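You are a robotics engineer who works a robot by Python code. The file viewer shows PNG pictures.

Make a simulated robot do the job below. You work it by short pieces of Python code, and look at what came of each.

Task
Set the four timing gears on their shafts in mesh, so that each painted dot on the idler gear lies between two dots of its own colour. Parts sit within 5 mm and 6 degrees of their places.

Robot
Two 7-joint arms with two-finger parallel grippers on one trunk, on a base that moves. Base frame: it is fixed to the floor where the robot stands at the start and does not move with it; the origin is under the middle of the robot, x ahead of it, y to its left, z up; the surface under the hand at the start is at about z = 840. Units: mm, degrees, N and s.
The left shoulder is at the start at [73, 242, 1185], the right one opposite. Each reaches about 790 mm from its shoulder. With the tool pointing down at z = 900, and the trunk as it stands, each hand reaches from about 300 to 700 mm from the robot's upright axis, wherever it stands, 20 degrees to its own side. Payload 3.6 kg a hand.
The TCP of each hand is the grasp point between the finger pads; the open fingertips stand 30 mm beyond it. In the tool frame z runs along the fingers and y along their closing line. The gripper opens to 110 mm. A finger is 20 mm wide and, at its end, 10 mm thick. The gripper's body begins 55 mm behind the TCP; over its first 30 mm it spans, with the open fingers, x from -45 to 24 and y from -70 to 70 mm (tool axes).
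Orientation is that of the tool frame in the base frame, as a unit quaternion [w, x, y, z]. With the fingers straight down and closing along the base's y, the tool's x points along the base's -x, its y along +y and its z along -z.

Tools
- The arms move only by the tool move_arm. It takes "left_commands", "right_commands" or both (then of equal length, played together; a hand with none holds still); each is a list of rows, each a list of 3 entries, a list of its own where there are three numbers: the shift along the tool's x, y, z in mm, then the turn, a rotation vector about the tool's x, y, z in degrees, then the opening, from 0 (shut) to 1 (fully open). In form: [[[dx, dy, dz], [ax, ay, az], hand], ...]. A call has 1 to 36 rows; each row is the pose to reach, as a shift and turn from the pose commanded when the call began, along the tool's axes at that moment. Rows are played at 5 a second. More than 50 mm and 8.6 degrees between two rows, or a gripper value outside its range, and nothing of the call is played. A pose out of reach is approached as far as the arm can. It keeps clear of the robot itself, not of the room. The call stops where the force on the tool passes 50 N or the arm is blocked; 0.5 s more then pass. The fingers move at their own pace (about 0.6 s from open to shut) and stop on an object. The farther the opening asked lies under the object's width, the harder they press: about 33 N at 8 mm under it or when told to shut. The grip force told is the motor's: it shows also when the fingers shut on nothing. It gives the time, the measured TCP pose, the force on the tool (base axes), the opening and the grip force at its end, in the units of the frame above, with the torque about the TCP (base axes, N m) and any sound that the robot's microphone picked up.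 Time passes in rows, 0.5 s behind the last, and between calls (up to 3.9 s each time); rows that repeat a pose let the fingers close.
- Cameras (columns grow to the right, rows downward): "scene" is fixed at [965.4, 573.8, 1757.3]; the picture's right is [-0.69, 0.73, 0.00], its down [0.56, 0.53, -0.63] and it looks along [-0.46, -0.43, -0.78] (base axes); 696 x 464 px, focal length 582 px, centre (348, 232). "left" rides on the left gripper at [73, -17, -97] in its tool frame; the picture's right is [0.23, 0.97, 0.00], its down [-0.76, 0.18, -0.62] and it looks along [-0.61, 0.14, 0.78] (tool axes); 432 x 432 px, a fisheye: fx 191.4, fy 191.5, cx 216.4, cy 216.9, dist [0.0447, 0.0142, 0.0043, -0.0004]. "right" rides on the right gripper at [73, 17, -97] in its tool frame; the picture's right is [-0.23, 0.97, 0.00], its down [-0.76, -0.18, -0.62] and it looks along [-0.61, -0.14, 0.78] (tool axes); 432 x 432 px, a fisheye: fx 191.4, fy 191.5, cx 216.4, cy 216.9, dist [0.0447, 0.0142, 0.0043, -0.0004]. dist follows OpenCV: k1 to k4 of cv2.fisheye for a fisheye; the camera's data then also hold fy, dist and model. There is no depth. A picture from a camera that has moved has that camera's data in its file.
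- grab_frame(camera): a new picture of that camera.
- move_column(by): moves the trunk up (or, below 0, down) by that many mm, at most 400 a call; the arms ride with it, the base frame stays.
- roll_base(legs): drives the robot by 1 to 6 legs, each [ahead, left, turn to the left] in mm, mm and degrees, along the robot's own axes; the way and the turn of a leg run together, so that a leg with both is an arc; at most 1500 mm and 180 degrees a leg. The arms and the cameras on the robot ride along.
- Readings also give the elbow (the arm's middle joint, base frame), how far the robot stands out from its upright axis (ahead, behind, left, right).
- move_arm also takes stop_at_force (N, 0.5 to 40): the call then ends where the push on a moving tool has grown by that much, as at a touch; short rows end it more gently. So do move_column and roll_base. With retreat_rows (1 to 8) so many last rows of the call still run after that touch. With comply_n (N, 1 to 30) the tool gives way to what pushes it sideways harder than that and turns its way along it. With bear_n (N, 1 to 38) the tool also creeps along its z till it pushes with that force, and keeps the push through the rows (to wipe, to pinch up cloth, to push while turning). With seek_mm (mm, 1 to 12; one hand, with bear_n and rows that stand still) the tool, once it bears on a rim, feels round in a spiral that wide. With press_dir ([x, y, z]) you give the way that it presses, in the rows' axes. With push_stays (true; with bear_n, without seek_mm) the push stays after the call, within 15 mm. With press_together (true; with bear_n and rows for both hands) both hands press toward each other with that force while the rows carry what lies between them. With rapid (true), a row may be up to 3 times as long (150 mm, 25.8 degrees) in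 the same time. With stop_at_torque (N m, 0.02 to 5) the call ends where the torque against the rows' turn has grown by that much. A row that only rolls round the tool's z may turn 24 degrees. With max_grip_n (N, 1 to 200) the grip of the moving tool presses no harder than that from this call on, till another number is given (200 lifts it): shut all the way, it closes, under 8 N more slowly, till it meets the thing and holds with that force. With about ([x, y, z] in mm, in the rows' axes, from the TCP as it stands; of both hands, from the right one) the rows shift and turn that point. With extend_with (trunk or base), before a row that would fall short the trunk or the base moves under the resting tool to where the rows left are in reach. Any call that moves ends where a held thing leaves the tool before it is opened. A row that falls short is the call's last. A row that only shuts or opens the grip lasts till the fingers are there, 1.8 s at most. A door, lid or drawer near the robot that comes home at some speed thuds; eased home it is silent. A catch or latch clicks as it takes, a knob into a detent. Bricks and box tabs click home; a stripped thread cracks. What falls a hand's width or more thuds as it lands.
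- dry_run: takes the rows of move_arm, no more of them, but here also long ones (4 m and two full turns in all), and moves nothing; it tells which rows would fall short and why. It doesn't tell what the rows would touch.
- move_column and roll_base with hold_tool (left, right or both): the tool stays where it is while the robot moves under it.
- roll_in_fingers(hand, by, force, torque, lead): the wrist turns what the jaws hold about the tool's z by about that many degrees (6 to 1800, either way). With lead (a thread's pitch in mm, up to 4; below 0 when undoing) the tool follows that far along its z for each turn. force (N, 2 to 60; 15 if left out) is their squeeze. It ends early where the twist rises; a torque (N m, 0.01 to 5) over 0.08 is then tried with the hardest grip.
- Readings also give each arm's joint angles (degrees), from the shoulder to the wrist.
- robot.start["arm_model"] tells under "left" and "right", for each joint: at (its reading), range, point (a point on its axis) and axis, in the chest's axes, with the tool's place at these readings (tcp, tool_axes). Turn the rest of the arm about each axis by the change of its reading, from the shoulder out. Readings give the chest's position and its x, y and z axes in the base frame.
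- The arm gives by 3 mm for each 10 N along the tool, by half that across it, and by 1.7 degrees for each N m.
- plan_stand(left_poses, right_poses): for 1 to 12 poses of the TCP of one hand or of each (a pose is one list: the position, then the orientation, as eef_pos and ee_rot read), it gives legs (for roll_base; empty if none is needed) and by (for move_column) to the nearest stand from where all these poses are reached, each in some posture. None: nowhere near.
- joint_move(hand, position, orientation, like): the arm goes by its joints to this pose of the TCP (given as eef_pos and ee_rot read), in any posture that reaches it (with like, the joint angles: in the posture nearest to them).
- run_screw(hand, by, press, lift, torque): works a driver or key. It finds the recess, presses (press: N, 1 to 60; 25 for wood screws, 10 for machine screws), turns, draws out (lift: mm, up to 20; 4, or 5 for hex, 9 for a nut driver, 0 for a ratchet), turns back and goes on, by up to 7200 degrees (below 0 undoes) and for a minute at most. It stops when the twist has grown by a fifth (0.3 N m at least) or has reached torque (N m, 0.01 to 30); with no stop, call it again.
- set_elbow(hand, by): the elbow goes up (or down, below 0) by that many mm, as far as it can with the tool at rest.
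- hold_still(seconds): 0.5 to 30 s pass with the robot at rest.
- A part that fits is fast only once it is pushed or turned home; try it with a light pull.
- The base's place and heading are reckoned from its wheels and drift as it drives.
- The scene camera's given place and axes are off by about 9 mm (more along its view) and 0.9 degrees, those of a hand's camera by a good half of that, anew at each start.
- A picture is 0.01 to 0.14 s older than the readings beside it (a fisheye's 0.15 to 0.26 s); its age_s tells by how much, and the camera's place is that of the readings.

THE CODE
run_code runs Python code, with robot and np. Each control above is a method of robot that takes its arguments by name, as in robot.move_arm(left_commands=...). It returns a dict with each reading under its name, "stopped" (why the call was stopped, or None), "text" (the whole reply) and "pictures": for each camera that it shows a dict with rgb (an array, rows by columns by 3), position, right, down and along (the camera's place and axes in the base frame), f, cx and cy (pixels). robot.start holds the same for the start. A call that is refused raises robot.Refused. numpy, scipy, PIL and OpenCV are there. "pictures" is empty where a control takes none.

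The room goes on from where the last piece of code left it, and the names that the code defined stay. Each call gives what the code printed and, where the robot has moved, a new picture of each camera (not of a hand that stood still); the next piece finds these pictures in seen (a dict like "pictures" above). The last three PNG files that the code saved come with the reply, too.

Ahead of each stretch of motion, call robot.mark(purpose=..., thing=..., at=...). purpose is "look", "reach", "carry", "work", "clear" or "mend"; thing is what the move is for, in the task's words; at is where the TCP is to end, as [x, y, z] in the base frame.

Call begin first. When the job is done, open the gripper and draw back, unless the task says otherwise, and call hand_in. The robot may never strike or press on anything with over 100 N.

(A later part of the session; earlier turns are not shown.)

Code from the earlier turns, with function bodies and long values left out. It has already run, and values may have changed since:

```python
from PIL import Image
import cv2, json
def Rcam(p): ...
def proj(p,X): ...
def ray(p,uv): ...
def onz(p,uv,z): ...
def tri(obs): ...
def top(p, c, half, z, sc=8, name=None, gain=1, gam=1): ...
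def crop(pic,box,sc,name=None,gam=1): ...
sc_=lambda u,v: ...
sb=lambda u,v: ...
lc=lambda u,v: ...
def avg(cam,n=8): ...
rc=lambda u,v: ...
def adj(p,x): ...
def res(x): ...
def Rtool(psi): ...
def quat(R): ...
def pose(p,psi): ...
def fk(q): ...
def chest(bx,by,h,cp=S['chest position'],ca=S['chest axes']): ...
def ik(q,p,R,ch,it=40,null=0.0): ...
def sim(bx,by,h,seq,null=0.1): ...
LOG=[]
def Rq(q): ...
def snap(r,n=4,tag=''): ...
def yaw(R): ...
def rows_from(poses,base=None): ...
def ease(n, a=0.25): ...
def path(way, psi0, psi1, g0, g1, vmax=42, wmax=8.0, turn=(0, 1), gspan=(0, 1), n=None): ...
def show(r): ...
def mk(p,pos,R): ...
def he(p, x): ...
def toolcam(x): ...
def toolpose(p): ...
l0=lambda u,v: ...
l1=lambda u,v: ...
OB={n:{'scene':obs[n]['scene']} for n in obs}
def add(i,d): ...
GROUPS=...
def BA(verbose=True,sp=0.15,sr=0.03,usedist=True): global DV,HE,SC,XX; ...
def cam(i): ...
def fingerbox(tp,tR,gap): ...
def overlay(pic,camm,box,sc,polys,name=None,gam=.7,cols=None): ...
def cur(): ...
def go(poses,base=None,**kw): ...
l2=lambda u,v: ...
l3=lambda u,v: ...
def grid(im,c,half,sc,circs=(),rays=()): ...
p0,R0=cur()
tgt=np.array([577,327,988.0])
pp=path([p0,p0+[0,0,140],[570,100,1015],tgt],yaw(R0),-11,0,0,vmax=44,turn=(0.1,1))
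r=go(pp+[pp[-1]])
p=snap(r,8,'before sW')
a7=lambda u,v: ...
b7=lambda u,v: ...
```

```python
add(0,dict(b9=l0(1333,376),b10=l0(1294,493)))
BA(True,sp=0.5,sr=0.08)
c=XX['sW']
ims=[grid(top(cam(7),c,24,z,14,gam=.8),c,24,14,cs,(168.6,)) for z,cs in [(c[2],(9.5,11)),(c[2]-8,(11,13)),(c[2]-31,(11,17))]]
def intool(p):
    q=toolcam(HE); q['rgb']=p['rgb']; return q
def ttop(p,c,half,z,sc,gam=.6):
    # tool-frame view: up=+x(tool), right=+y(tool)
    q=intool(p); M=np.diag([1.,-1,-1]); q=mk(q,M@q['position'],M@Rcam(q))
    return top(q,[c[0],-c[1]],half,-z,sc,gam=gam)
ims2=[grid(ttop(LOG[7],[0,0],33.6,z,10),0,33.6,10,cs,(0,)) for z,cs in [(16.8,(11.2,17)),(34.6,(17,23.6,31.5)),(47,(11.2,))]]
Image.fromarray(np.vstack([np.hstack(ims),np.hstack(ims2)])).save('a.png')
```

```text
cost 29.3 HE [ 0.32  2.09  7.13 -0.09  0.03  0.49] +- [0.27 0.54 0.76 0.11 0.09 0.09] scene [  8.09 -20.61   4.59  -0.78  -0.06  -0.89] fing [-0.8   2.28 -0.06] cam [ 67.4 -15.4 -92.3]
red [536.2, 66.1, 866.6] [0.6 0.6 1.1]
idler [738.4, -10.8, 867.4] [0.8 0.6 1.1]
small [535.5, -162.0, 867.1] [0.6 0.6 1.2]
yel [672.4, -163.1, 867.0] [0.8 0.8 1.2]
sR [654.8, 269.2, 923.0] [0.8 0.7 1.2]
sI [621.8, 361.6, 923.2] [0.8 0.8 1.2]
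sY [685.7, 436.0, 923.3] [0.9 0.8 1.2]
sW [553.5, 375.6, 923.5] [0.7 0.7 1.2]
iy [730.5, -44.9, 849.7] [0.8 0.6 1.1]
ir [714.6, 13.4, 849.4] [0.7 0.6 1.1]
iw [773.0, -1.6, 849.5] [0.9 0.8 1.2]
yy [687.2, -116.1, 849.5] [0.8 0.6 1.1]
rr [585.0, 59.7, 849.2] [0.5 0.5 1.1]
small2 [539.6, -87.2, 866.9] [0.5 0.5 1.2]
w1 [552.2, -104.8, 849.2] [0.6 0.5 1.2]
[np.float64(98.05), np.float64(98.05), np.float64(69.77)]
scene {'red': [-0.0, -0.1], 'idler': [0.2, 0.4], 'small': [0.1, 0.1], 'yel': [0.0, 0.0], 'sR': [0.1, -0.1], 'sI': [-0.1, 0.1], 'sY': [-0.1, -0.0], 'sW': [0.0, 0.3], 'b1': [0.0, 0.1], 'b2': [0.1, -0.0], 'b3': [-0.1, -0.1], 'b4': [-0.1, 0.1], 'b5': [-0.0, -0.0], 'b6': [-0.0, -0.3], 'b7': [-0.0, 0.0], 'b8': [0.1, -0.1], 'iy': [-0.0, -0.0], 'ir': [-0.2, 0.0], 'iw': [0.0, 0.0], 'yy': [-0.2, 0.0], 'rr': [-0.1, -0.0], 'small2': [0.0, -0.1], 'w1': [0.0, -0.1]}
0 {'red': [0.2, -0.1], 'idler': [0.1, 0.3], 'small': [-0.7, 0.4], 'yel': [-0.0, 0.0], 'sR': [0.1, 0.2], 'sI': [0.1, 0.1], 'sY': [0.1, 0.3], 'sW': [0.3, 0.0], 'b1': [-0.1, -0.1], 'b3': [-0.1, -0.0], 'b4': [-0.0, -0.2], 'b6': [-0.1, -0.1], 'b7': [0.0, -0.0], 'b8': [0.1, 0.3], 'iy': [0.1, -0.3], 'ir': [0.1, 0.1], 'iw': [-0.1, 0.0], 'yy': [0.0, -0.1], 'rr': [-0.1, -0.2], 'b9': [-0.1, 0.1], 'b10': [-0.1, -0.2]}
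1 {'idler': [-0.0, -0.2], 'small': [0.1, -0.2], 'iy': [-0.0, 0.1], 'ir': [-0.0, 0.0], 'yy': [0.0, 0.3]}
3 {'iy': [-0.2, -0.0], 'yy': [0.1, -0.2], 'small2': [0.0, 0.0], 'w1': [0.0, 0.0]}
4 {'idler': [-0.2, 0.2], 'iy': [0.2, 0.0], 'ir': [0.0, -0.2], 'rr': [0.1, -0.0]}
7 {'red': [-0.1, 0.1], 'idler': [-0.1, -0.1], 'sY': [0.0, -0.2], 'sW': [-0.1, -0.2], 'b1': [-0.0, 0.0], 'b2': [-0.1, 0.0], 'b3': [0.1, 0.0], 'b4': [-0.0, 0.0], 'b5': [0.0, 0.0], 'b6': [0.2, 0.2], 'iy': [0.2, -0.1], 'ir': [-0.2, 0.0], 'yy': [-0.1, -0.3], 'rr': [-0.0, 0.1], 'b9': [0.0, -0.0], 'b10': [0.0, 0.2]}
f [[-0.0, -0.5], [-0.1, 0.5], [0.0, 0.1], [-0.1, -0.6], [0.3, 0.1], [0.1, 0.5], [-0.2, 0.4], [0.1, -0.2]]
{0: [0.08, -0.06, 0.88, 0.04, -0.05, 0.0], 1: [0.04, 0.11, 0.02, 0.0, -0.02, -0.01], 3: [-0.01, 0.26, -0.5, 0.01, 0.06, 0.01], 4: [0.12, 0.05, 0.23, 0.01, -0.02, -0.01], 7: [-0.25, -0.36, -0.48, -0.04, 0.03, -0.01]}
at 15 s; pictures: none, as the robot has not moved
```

View /workdir/runs/start0/a.png

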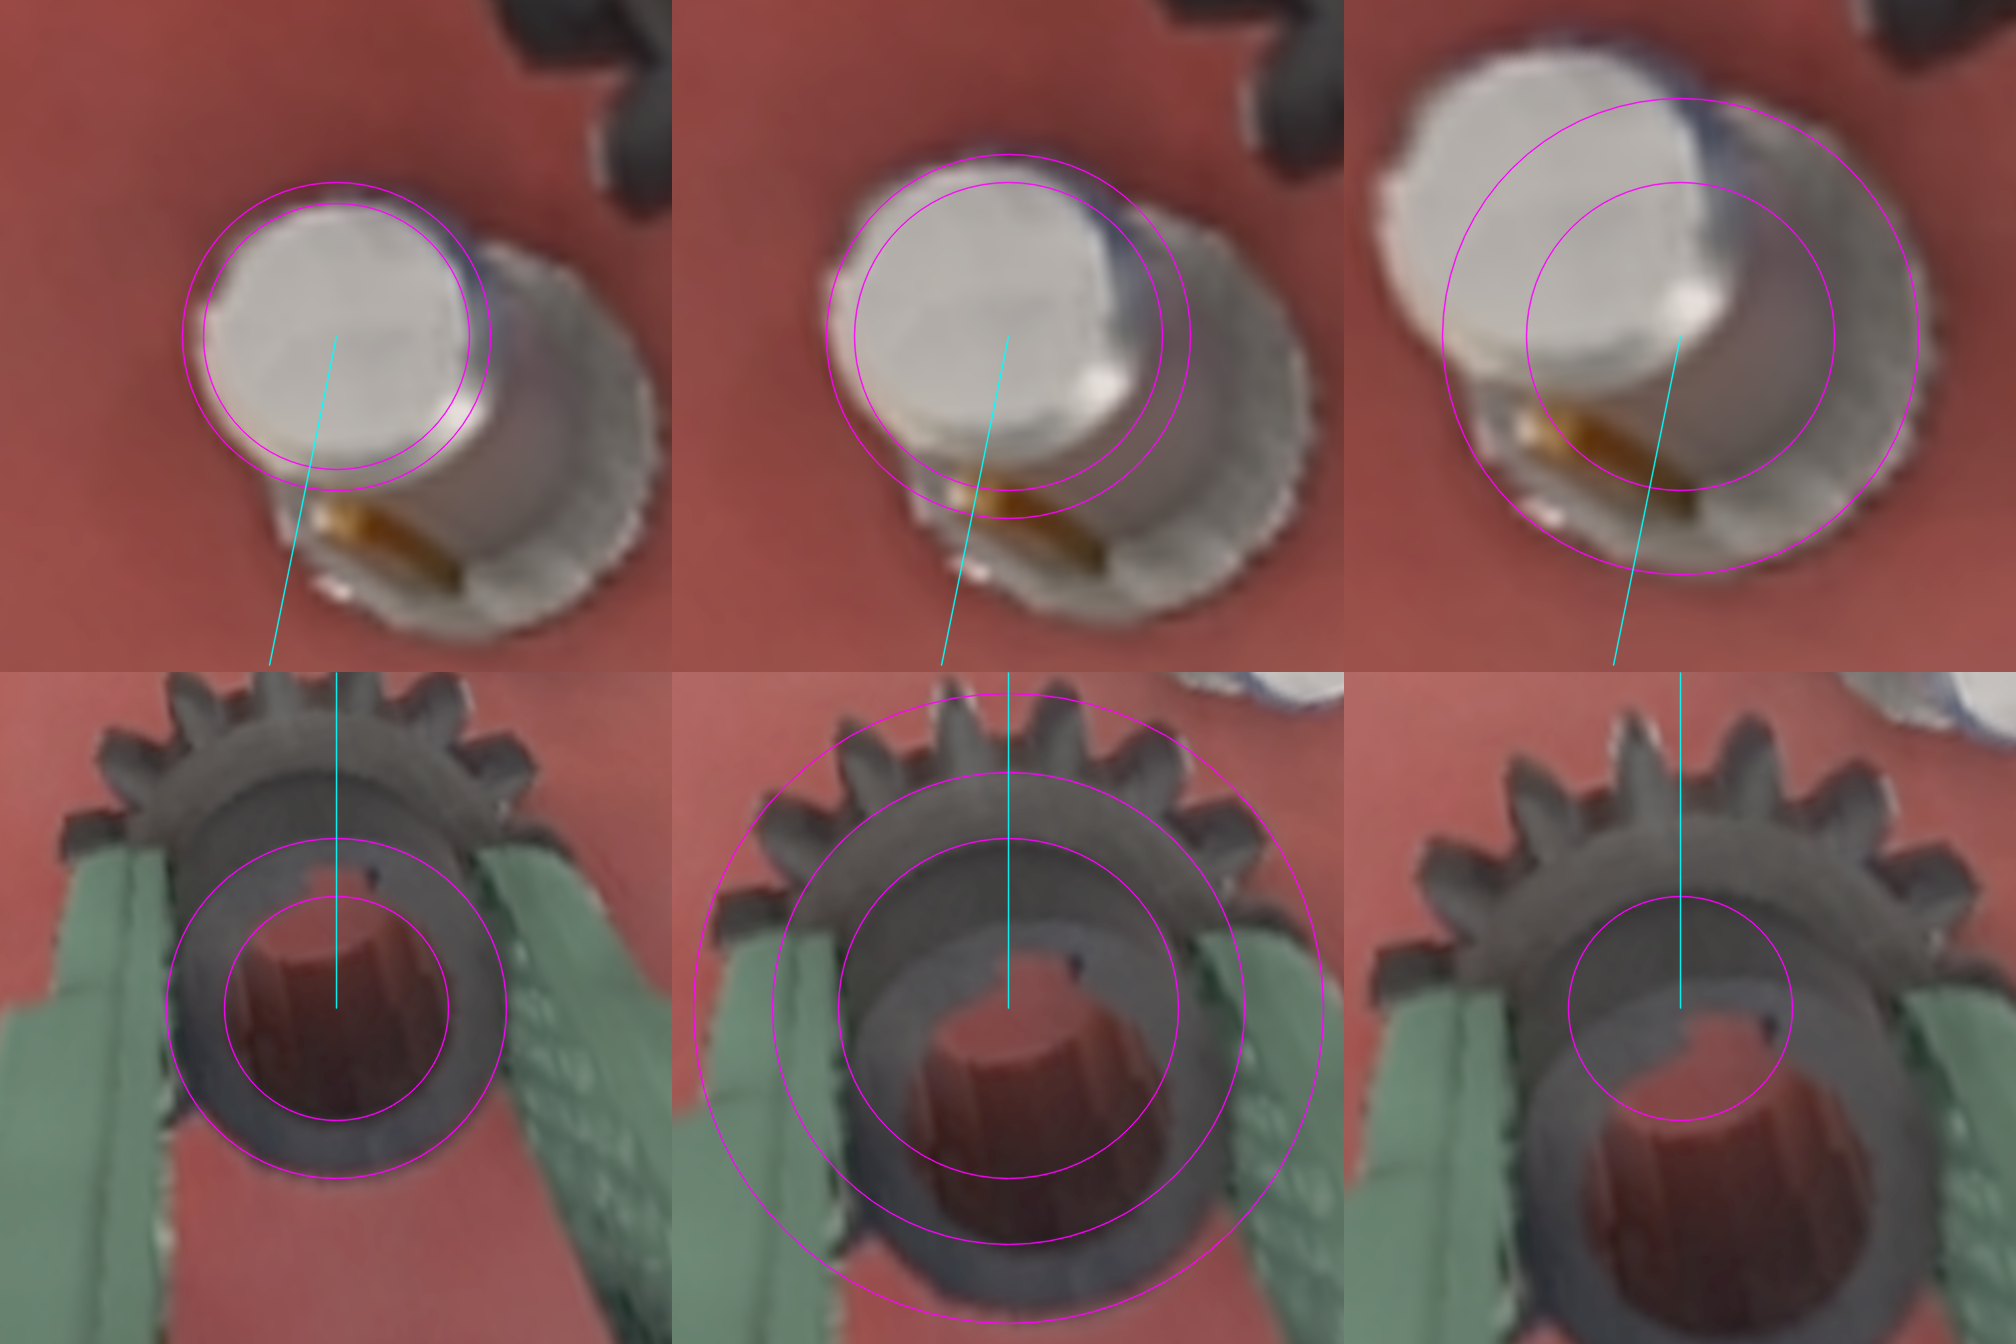

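```python
def truetool(c):  # tool pose from a corrected camera
    tc=toolcam(HE); R=Rcam(c)@Rcam(tc).T; return c['position']-R@tc['position'],R
tp,tR=truetool(cam(7)); print(tp,yaw(tR),tR[:,2])
d=XX['sW']-XX['sI']; aW=np.degrees(np.arctan2(d[1],d[0])); print('aW',aW)
for k in ['sR','sY']:
    d=XX[k]-XX['sI']; print(k,np.degrees(np.arctan2(d[1],d[0])))
psi=aW-180-0.3
tgt=np.array([XX['sW'][0],XX['sW'][1],975.5])-Rtool(psi)@[-0.3,0,0]
robot.mark(purpose="carry",thing="small timing gear (white dots)",at=tgt.round(1).tolist())
pp=path([tp,[tgt[0],tgt[1],tp[2]],tgt],yaw(tR),psi,0,0,vmax=16)
pp=[(a,Rtool(yaw(b)),g) for a,b,g in pp]
r=go(pp+[pp[-1]],base=(tp,tR))
p=snap(r,8,'over sW')
def blob(c,X,rad=7.5,dbg=None):
    sc=6; X=np.array(X,float)
    im=top(c,X,rad+3,X[2],sc).astype(float); g=(np.arange(im.shape[0])+.5)/sc-(rad+3)
    w=im[...,1]; rr=np.hypot(g[:,None],g[None,:])
    lo=np.percentile(w[(rr>rad)&(rr<rad+3)],70); hi=np.percentile(w[rr<rad*.4],50)
    m=np.clip((w-lo)/(hi-lo)*2.5-0.75,0,1)*(rr<rad+1)
    dx=-(m*g[:,None]).sum()/m.sum(); dy=-(m*g[None,:]).sum()/m.sum()
    return proj(c,X+[dx,dy,0]),(round(dx,2),round(dy,2),round(hi-lo))
for i in (7,8):
    c=cam(i); print(i,{n:blob(c,XX[n])[1] for n in ['b1','b2','b3','b4','b5']})
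crop(p,(60,40,400,280),4,'a.png',0.7);
```

```text
[577.51999656 329.35679933 985.7150672 ] -11.089215535384808 [-0.00257362 -0.0027201  -0.99999299]
aW 168.4433165104591
sR -70.37901636919248
sY 49.37851845591564
stopped None t 16.3 pos [551.7, 374.8, 975.2] yaw -11.71 zax [ 0.0101  0.001  -0.9999] F [0.0, -0.1, -2.8] T [0.02, 0.04, -0.02] gap 33.6 grip 33.2 q [113.0, 123.6, -99.8, 118.1, 123.3, -117.4, 53.1]
cam-derived [552.66 374.26 975.91] -11.71 [ 0.0053  0.0019 -1.    ] []
8 cam in tool [ 71.77 -17.43 -97.66] sd 2.94
7 {'b1': (np.float64(-0.03), np.float64(-0.18), 70), 'b2': (np.float64(0.08), np.float64(0.82), 162), 'b3': (np.float64(0.22), np.float64(-0.78), 39), 'b4': (np.float64(-0.04), np.float64(0.21), 107), 'b5': (np.float64(0.08), np.float64(0.25), 148)}
8 {'b1': (np.float64(-0.51), np.float64(-1.78), 47), 'b2': (np.float64(0.04), np.float64(0.98), 143), 'b3': (np.float64(-1.04), np.float64(-1.36), 23), 'b4': (np.float64(-0.62), np.float64(-0.51), 62), 'b5': (np.float64(-0.0), np.float64(-0.22), 91)}
at 16 s; pictures: scene, left, a.png
```

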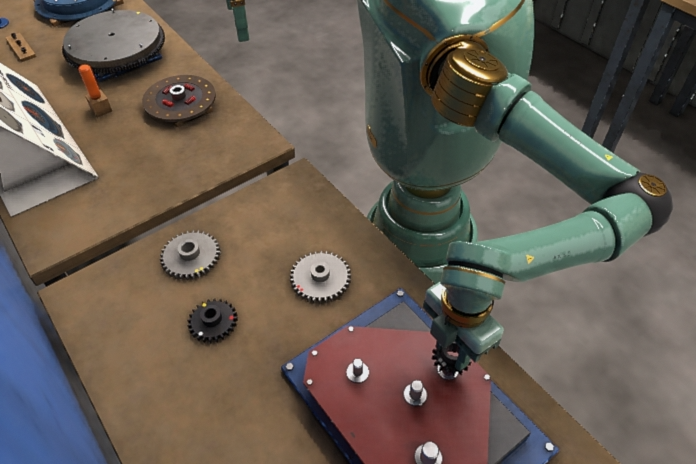

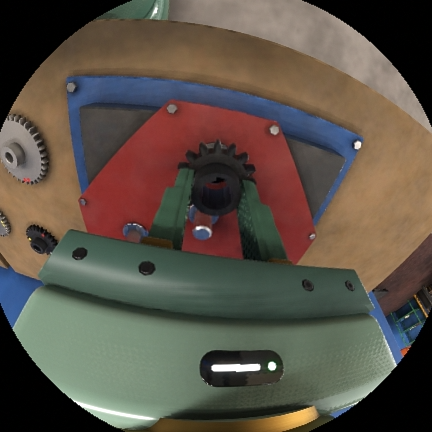

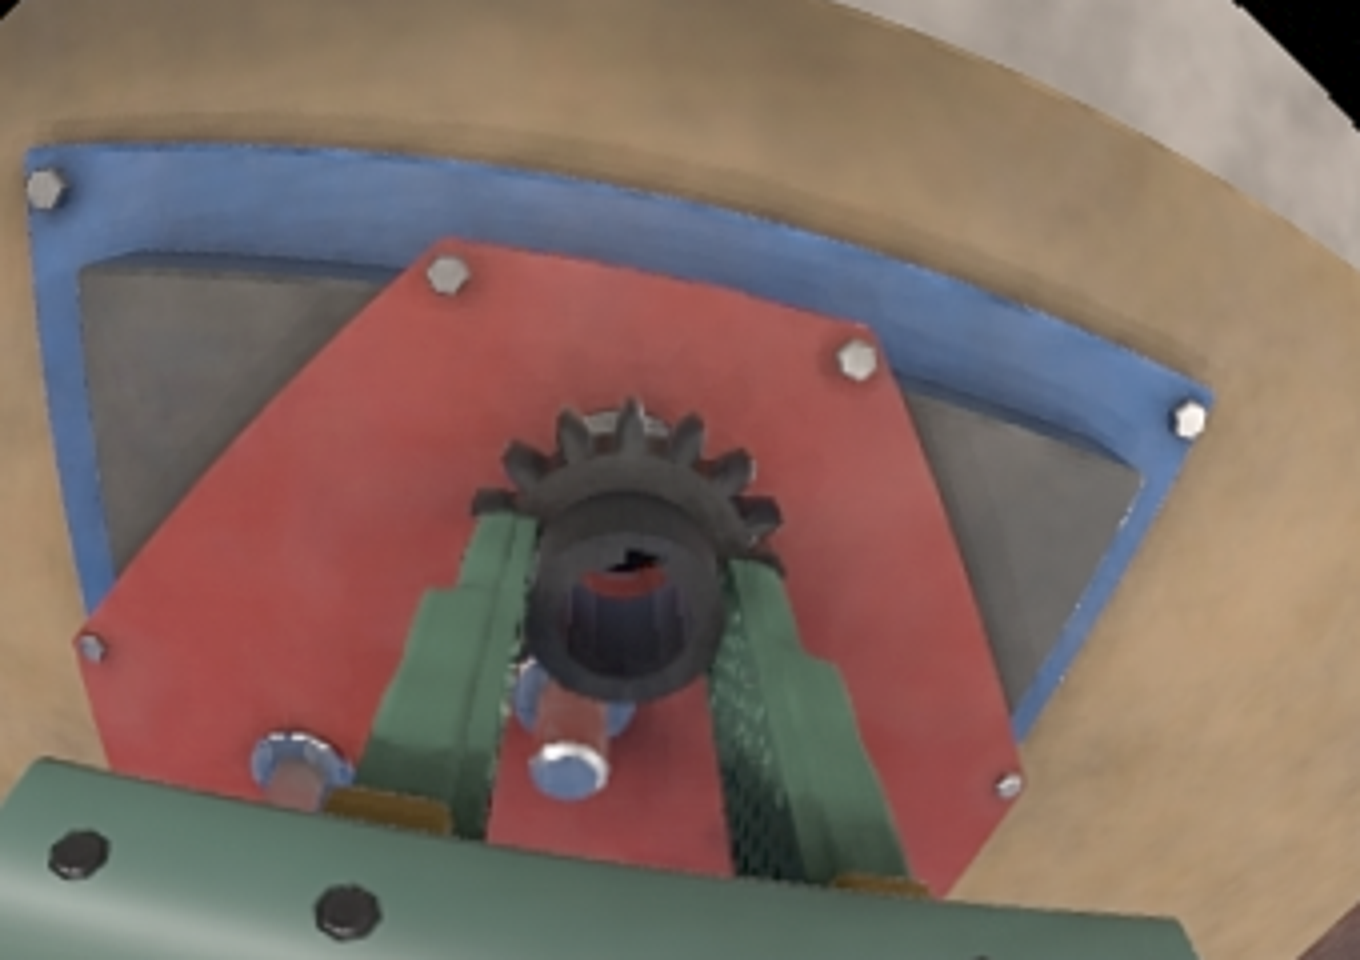

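```python
a8=lambda u,v:(60+u/4,40+v/4)
add(8,dict(b1=a8(43,189),b4=a8(448,274),b5=a8(857,360),b2=a8(1190,420),b3=a8(91,648),b9=a8(1009,785),sI=a8(567,776)))
def tile(p,uvs,half=9,sc=16,gam=.7):
    ims=[]
    for u,v in uvs:
        b=(int(u)-half,int(v)-half,int(u)+half+1,int(v)+half+1); im=crop(p,b,sc,gam=gam).copy()
        cv2.drawMarker(im,(int((u-b[0])*sc),int((v-b[1])*sc)),(0,255,0),cv2.MARKER_CROSS,12,1); ims.append(im)
    while len(ims)%4: ims.append(ims[0]*0)
    return np.vstack([np.hstack(ims[i:i+4]) for i in range(0,len(ims),4)])
Image.fromarray(tile(LOG[8],[OB[n][8] for n in OB if 8 in OB[n]])).save('a.png')
import io,contextlib
def BAq(**kw):
    f=io.StringIO()
    with contextlib.redirect_stdout(f): BA(True,**kw)
    L=f.getvalue().split('\n'); return L
L=BAq(sp=0.6,sr=0.12); print('\n'.join([l for l in L if l.startswith(('cost','s','8 ','7 ','{')) and not l.startswith('scene')]))
tp,tR=truetool(cam(8)); print(tp,yaw(tR),tR[:,2], 'gear bottom',tp+tR@[-0.3,0,45],XX['sW'])
```

```text
cost 32.9 HE [ 0.19  2.08  7.17 -0.09  0.08  0.48] +- [0.28 0.55 0.76 0.12 0.09 0.09] scene [  7.59 -21.43   4.71  -0.74  -0.05  -0.86] fing [-0.8   2.28 -0.06] cam [ 67.4 -15.5 -92.3]
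small [535.5, -161.9, 867.4] [0.6 0.7 1.2]
sR [654.5, 269.0, 923.6] [0.8 0.7 1.2]
sI [621.7, 361.3, 924.3] [0.7 0.6 1.1]
sY [685.2, 435.8, 923.8] [0.9 0.7 1.1]
sW [553.1, 375.3, 924.1] [0.7 0.6 1.1]
small2 [539.5, -87.2, 867.1] [0.6 0.5 1.2]
7 {'red': [-0.1, 0.1], 'idler': [-0.1, -0.1], 'sY': [0.1, -0.0], 'sW': [-0.2, -0.1], 'b1': [-0.2, 0.1], 'b2': [-0.1, 0.1], 'b3': [0.1, -0.1], 'b4': [0.1, -0.1], 'b5': [-0.1, 0.1], 'b6': [0.2, 0.2], 'iy': [0.2, -0.1], 'ir': [-0.2, 0.0], 'yy': [-0.1, -0.3], 'rr': [-0.0, 0.1], 'b9': [0.2, -0.2], 'b10': [0.0, 0.2]}
8 {'sI': [0.1, -0.3], 'b1': [0.2, -0.1], 'b2': [-0.0, -0.1], 'b3': [0.0, 0.2], 'b4': [-0.2, 0.2], 'b5': [0.1, -0.1], 'b9': [-0.2, 0.3]}
{0: [0.02, -0.2, 0.98, 0.04, -0.05, -0.0], 1: [0.03, 0.17, -0.01, -0.0, -0.03, -0.02], 3: [0.12, 0.33, -0.44, 0.02, 0.08, 0.01], 4: [0.1, 0.08, 0.26, 0.02, -0.03, -0.02], 7: [-0.5, -0.49, -0.16, -0.06, 0.06, -0.01], 8: [0.15, 0.1, -0.42, 0.05, -0.02, 0.01]}
[552.84476641 374.44303431 975.51669064] -11.70292623672374 [ 0.00566347  0.00278169 -0.99998009] gear bottom [553.39338256 374.50735993 930.5190809 ] [553.14710169 375.26911138 924.07628155]
at 16 s; pictures: a.png
```

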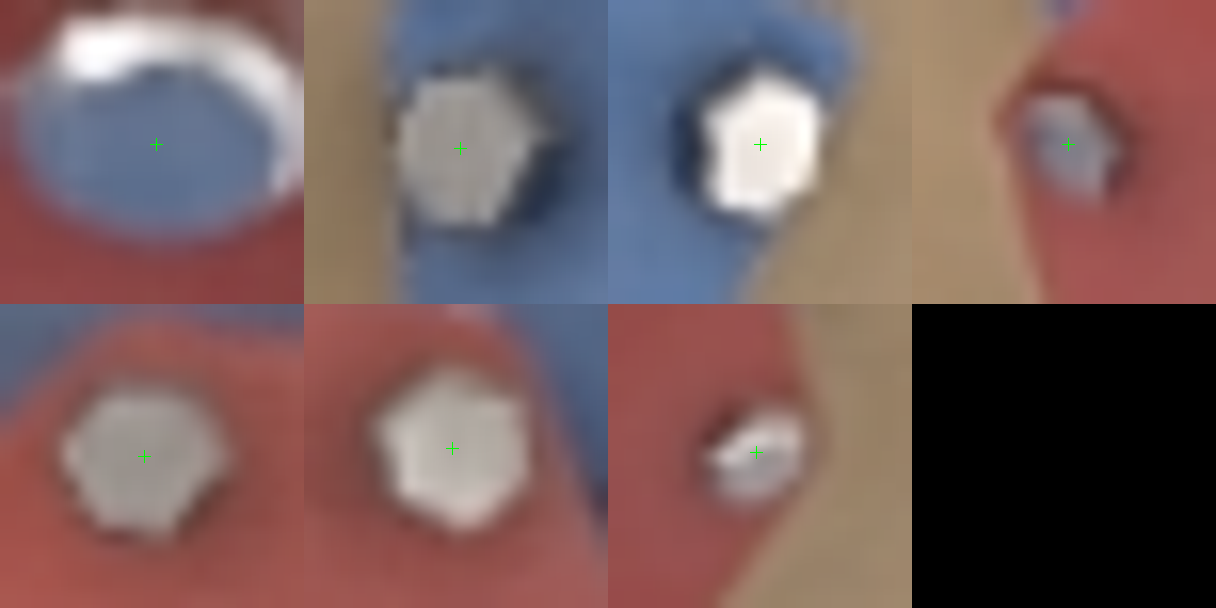

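```python
psi=-11.7
xy=XX['sW'][:2]-(Rtool(psi)@[-0.3,0,0])[:2]
robot.mark(purpose="carry",thing="small timing gear (white dots)",at=[xy[0],xy[1],936])
pp=[(np.r_[xy,z],Rtool(psi),0) for z in [973,970,966,961,956,951,946,941,938,935,933]]
r=go(pp,base=(tp,tR),stop_at_force=12)
p=snap(r,6,'small down')
crop(p,(110,80,330,270),6,'a.png',0.7);
```

```text
stopped stopped in row 11 (left hand): the force on the tool changed by as much as was asked; the commanded pose now lies on the row's line, as far along as the tool got t 19.1 pos [553.3, 374.3, 939.8] yaw -11.71 zax [-8.e-04 -8.e-03 -1.e+00] F [-1.0, -3.1, 1.4] T [-0.01, 0.01, 0.03] gap 33.6 grip 33.1 q [118.2, 124.4, -109.3, 116.5, 116.2, -112.6, 49.4]
cam-derived [553.63 374.68 940.2 ] -11.64 [-0.0012 -0.0059 -1.    ] ["stopped in row 11 (left hand): the force on the tool changed by as much as was asked; the commanded pose now lies on the row's line, as far along as the tool got"]
9 cam in tool [ 72.96 -16.93 -97.03] sd 2.85
at 19 s; pictures: scene, left, a.png
```

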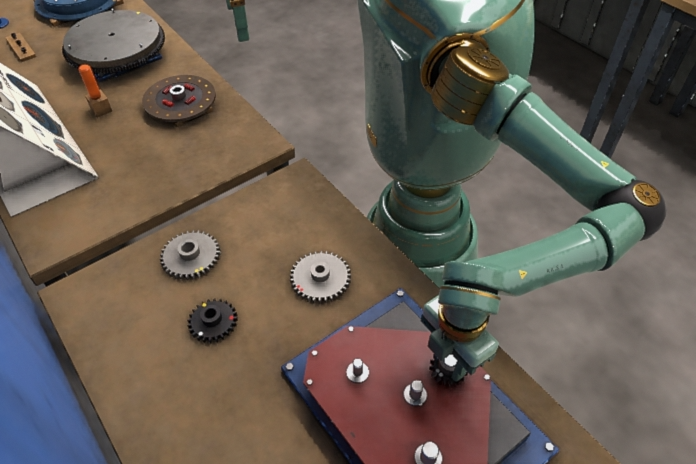

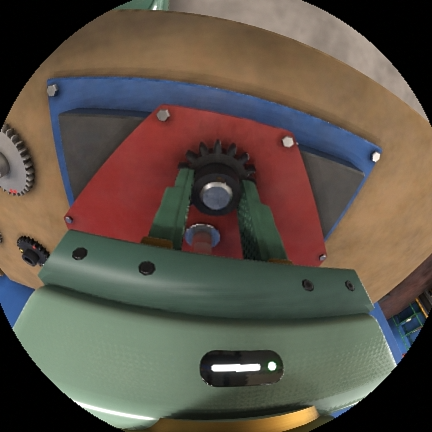

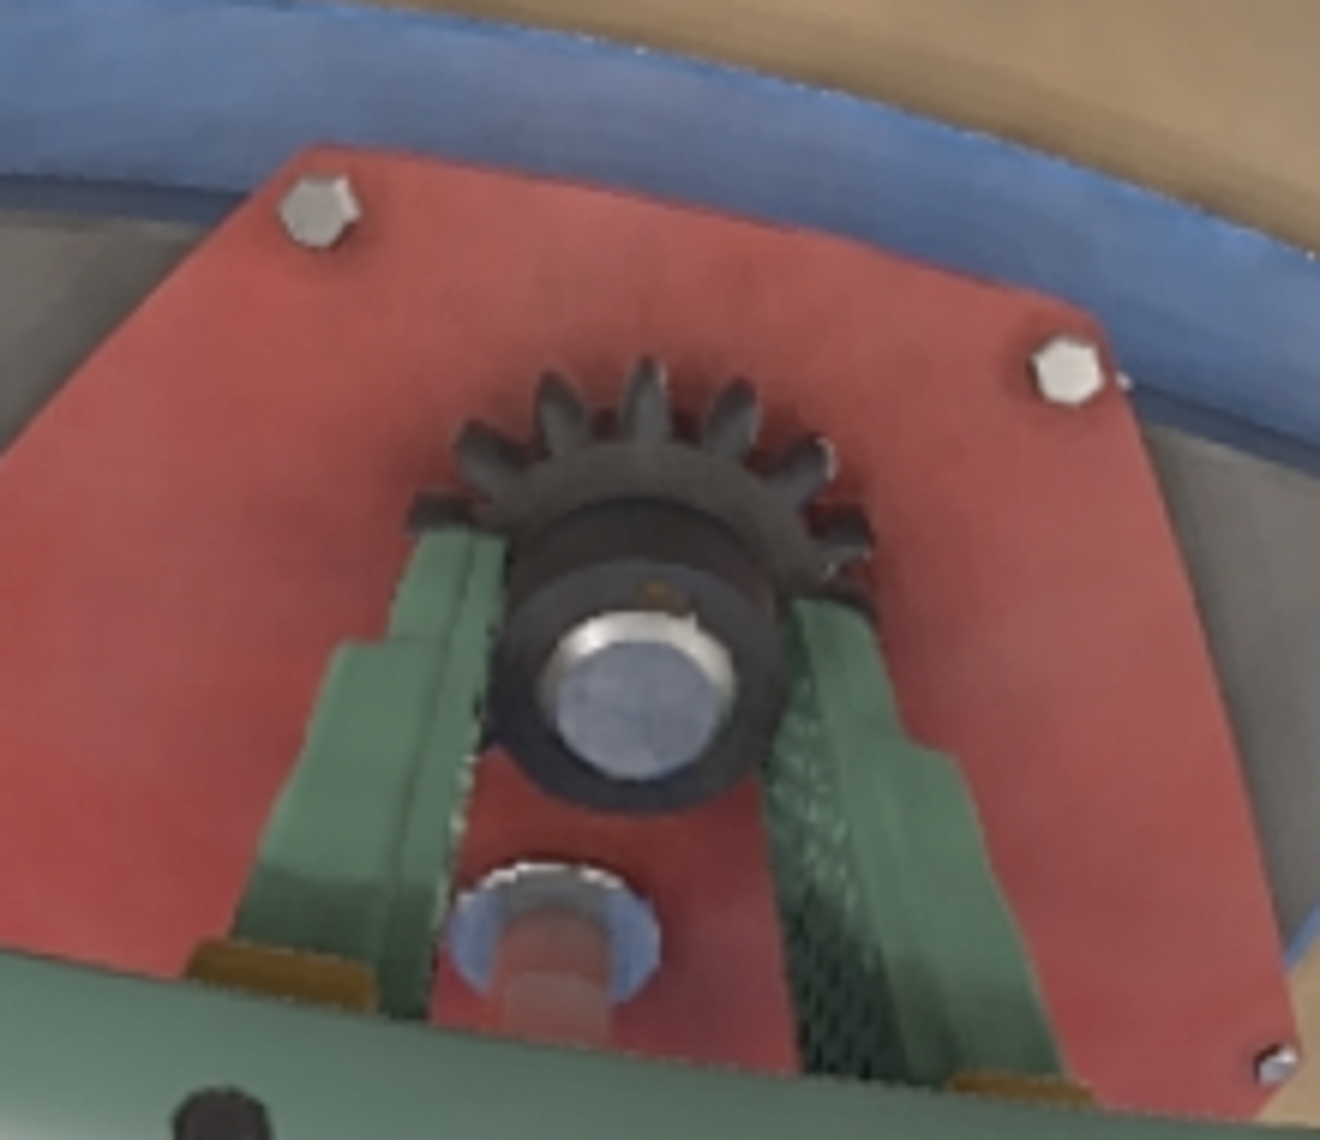

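```python
p0,R0=cur()
robot.mark(purpose="clear",thing="small timing gear (white dots)",at=(p0+[0,0,32]).round(1).tolist())
G=0.52
pp=[(p0,R0,G),(p0,R0,G),(p0+[0,0,6],R0,G),(p0+[0,0,20],R0,G),(p0+[0,0,40],R0,G)]
tgt=np.array([738.4,-10.8,910.0])
p1=p0+[0,0,40]
pq=path([p1,p1+[10,-20,60],[720,10,1040],[tgt[0],tgt[1],990],tgt],yaw(R0),-164.5,G,G,vmax=44,wmax=8.3,turn=(0,0.93))
print(len(pq),robot.dry_run(left_commands=rows_from(pp+pq))['text'])
r=go(pp)
p=snap(r,6,'released small')
crop(p,(110,80,330,270),6,'a.png',0.7)
p1,R1=cur()
robot.mark(purpose="reach",thing="idler gear",at=tgt.tolist())
pq=path([p1,p1+[10,-20,60],[720,10,1040],[tgt[0],tgt[1],990],tgt],yaw(R1),-164.5,G,G,vmax=44,wmax=8.3,turn=(0,0.93))
r=go(pq+[pq[-1]])
p=snap(r,8,'above idler')
c=XX['idler']
a=grid(top(he(p,HE),c,52,c[2],7,gam=.6),c,52,7,(10,18),(15.5,)); b=grid(top(he(p,HE),c,52,849.6,7,gam=.6),c,52,7,(18,37.6,45.5),(15.5,135.5,255.5))
Image.fromarray(np.hstack([a,b])).save('b.png')
```

```text
25 every row is in reach
stopped None t 21.3 pos [553.5, 375.1, 978.6] yaw -11.59 zax [ 0.0016 -0.0042 -1.    ] F [0.1, -0.6, -0.1] T [-0.04, 0.03, -0.01] gap 57.2 grip 0.2 q [114.9, 123.4, -101.4, 117.4, 123.6, -118.8, 53.5]
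cam-derived [552.44 374.48 979.62] -11.64 [-0.001  -0.0039 -1.    ] []
10 cam in tool [ 73.97 -17.84 -97.81] sd 3.25
stopped None t 26.6 pos [737.7, -10.8, 909.5] yaw -164.71 zax [ 2.e-03  3.e-04 -1.e+00] F [0.4, 0.4, -0.4] T [0.01, -0.02, 0.0] gap 57.2 grip 0.1 q [90.9, 46.2, -93.3, 74.8, 116.2, -96.1, -76.1]
cam-derived [738.82 -10.69 910.11] -164.67 [ 3.1e-03 -2.0e-04 -1.0e+00] []
11 cam in tool [ 74.31 -17.03 -97.26] sd 2.67
at 27 s; pictures: scene, left, a.png, b.png
```

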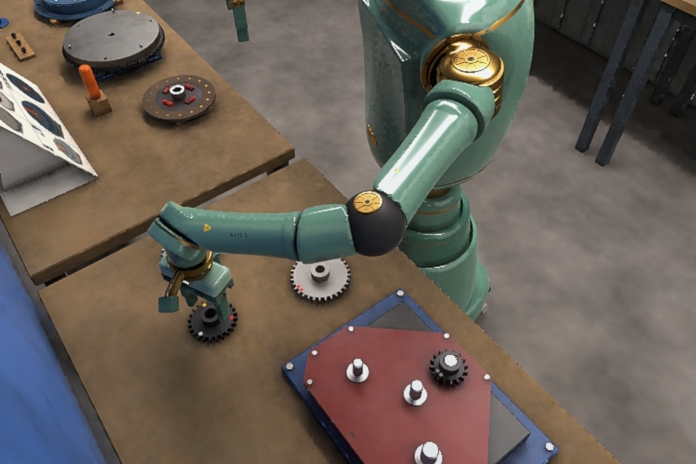

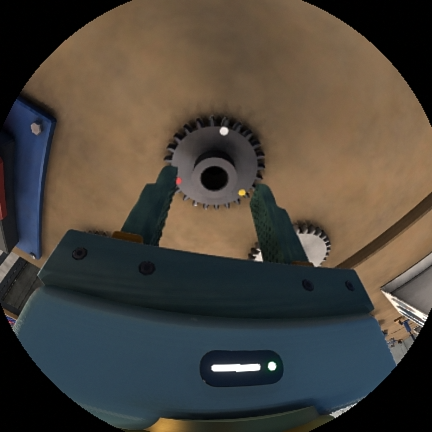

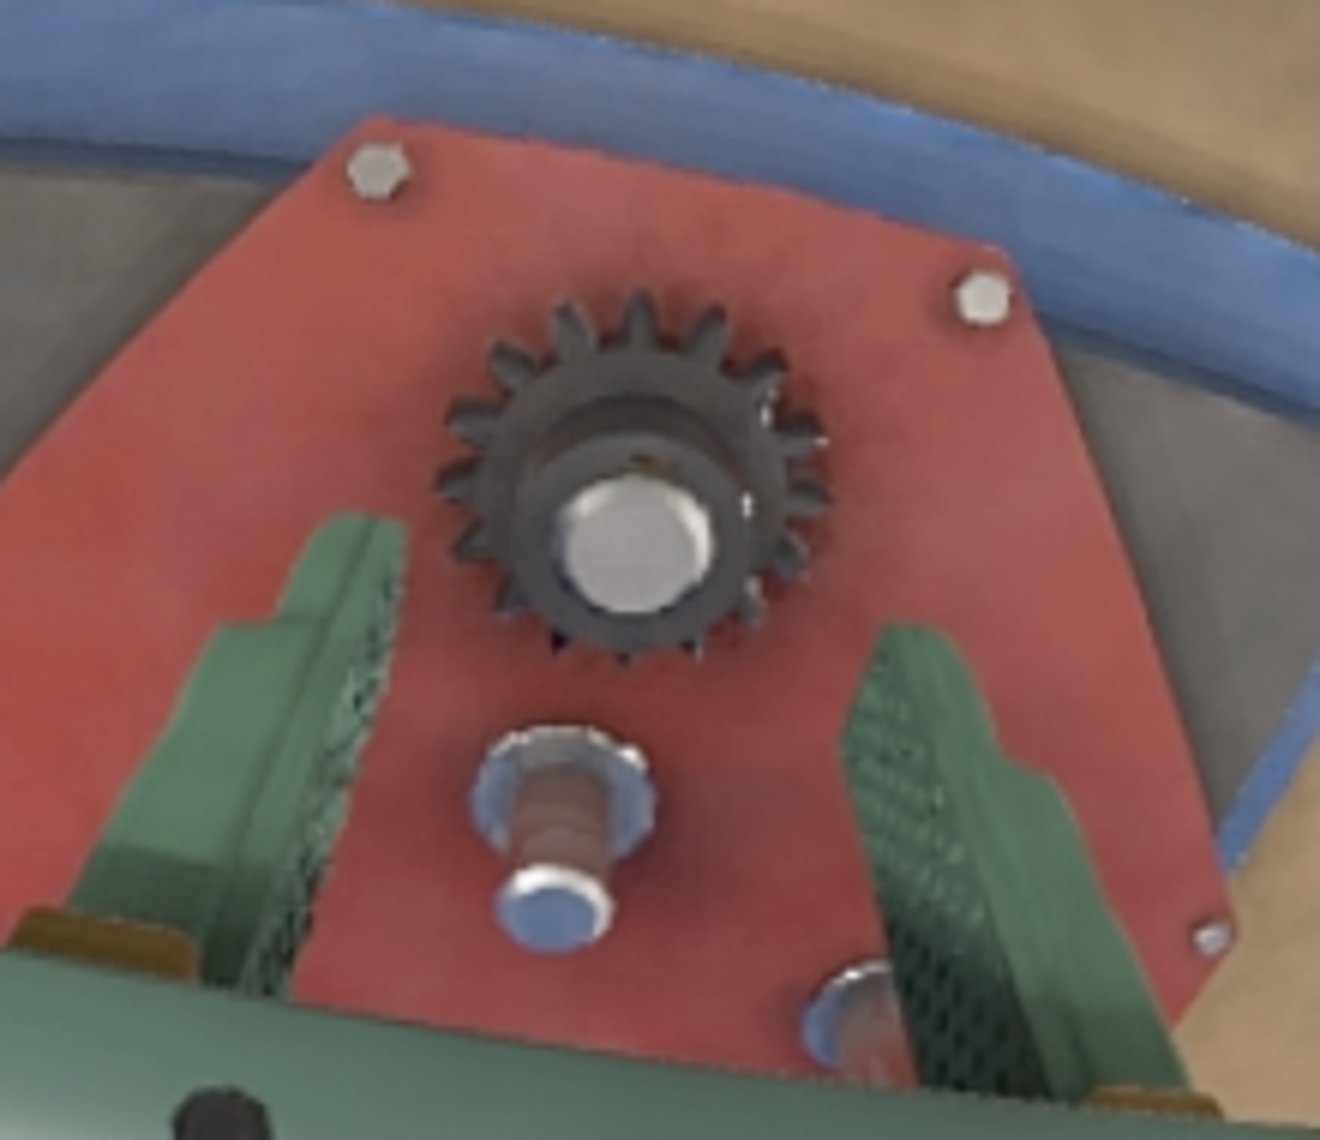

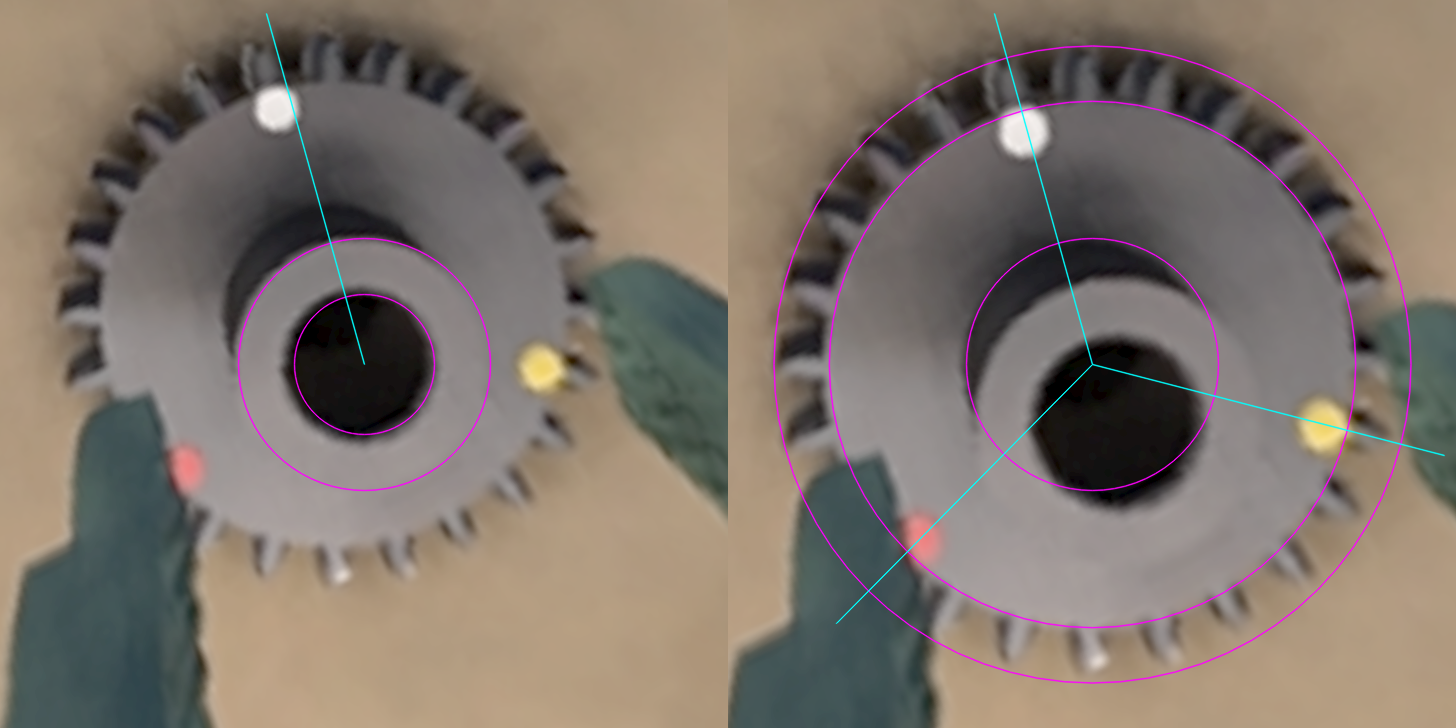

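```python
def pick(xy,psi,thing,z=884.0):
    p0,R0=cur(); tgt=np.array([xy[0],xy[1],z])
    robot.mark(purpose="reach",thing=thing,at=tgt.round(1).tolist())
    pp=path([p0,tgt],yaw(R0),psi,G,G,vmax=9)
    r=go(pp,stop_at_force=8)
    if r['stopped'] is None:
        p0,R0=cur()
        r=go([(p0,R0,0)]*3,max_grip_n=35)
    return snap(r,8,'grip '+thing)
p=pick([738.5,-10.3],-164.6,"idler gear")
ims2=[grid(ttop(p,[0,0],50,z,7),0,50,7,cs,(0,120,240)) for z,cs in [(16.8,(10.5,18)),(34.6,(18,37.6,45.5))]]
Image.fromarray(np.hstack(ims2)).save('a.png')
```

```text
stopped None t 28.2 pos [736.5, -11.3, 882.9] yaw -164.49 zax [-0.0057 -0.0028 -1.    ] F [0.4, 0.1, 0.3] T [-0.02, 0.02, -0.03] gap 57.2 grip 0.1 q [88.5, 45.3, -94.5, 72.9, 114.2, -91.8, -78.7]
cam-derived [737.2  -10.63 883.93] -164.53 [-0.0043 -0.0041 -1.    ] []
stopped None t 29.8 pos [736.1, -11.2, 882.5] yaw -164.49 zax [-5.9e-03 -8.0e-04 -1.0e+00] F [-0.1, 0.7, -2.4] T [-0.05, -0.02, 0.0] gap 35.7 grip 33.3 q [88.5, 45.4, -94.5, 73.2, 114.1, -91.8, -78.5]
cam-derived [736.91 -10.48 883.47] -164.53 [-0.0042 -0.0026 -1.    ] []
12 cam in tool [ 74.17 -17.73 -97.63] sd 2.88
at 30 s; pictures: scene, left, a.png
```

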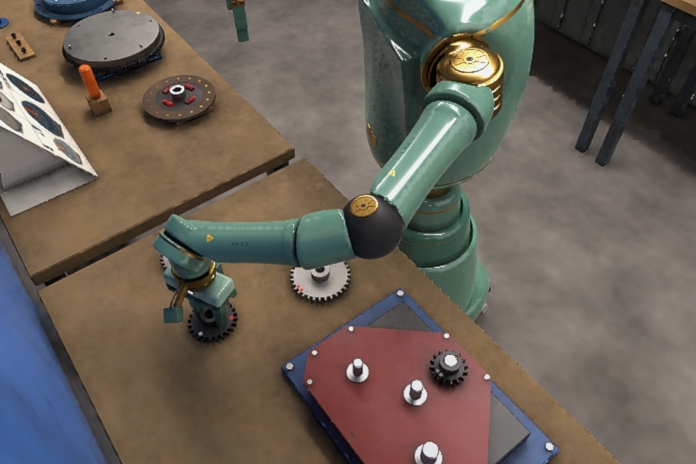

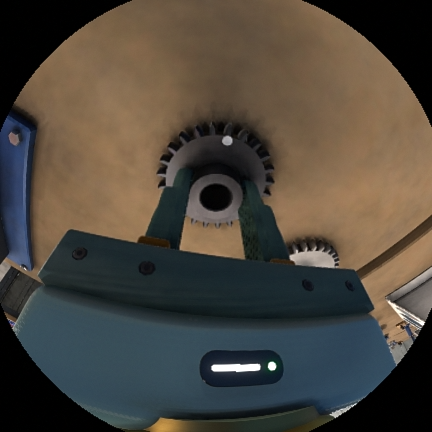

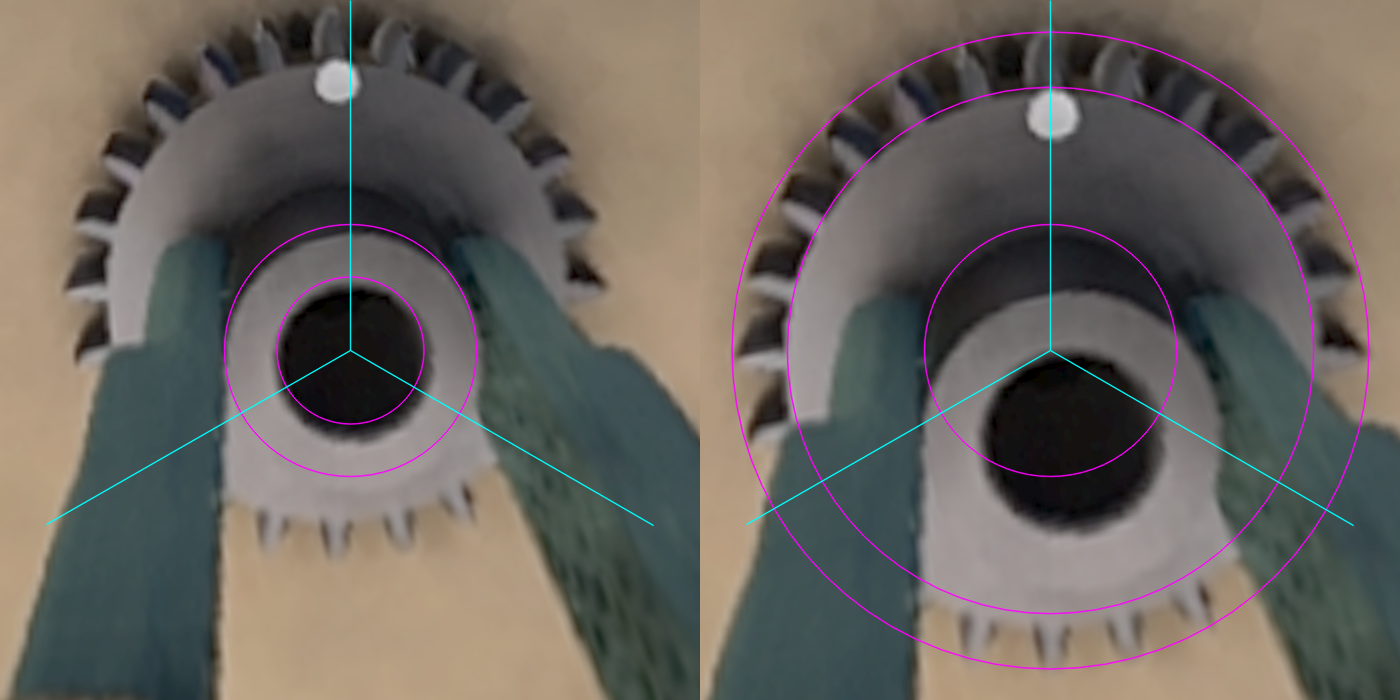

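```python
p0,R0=cur()
psi=-11.6
tgt=np.array([XX['sI'][0],XX['sI'][1],978.0])-Rtool(psi)@[-1.3,0.2,0]
robot.mark(purpose="carry",thing="idler gear",at=tgt.round(1).tolist())
pp=path([p0,p0+[0,0,130],[690,100,1020],[tgt[0],tgt[1]-10,1025],tgt],yaw(R0),psi,0,0,vmax=44,wmax=8.3,turn=(0.04,0.97))
print(len(pp),[x[0].round().tolist() for x in pp[::3]],robot.dry_run(left_commands=rows_from(pp))['text'])
r=go(pp+[pp[-1]])
p=snap(r,8,'over sI')
crop(p,(60,40,400,280),4,'a.png',0.7);
```

```text
25 [[737.0, -10.0, 886.0], [735.0, -6.0, 920.0], [721.0, 30.0, 974.0], [700.0, 91.0, 999.0], [679.0, 157.0, 1010.0], [658.0, 224.0, 1012.0], [639.0, 291.0, 1007.0], [623.0, 347.0, 992.0], [620.0, 361.0, 978.0]] every row is in reach
stopped None t 35.1 pos [621.4, 361.5, 980.5] yaw -11.71 zax [ 0.  0. -1.] F [-0.4, -0.1, -6.1] T [0.0, 0.02, 0.01] gap 35.7 grip 33.1 q [111.9, 110.4, -99.9, 105.6, 124.1, -114.6, 52.1]
cam-derived [622.46 360.41 979.54] -11.6 [-8.e-04  1.e-03 -1.e+00] []
13 cam in tool [ 71.91 -18.17 -95.7 ] sd 3.39
at 35 s; pictures: scene, left, a.png
```

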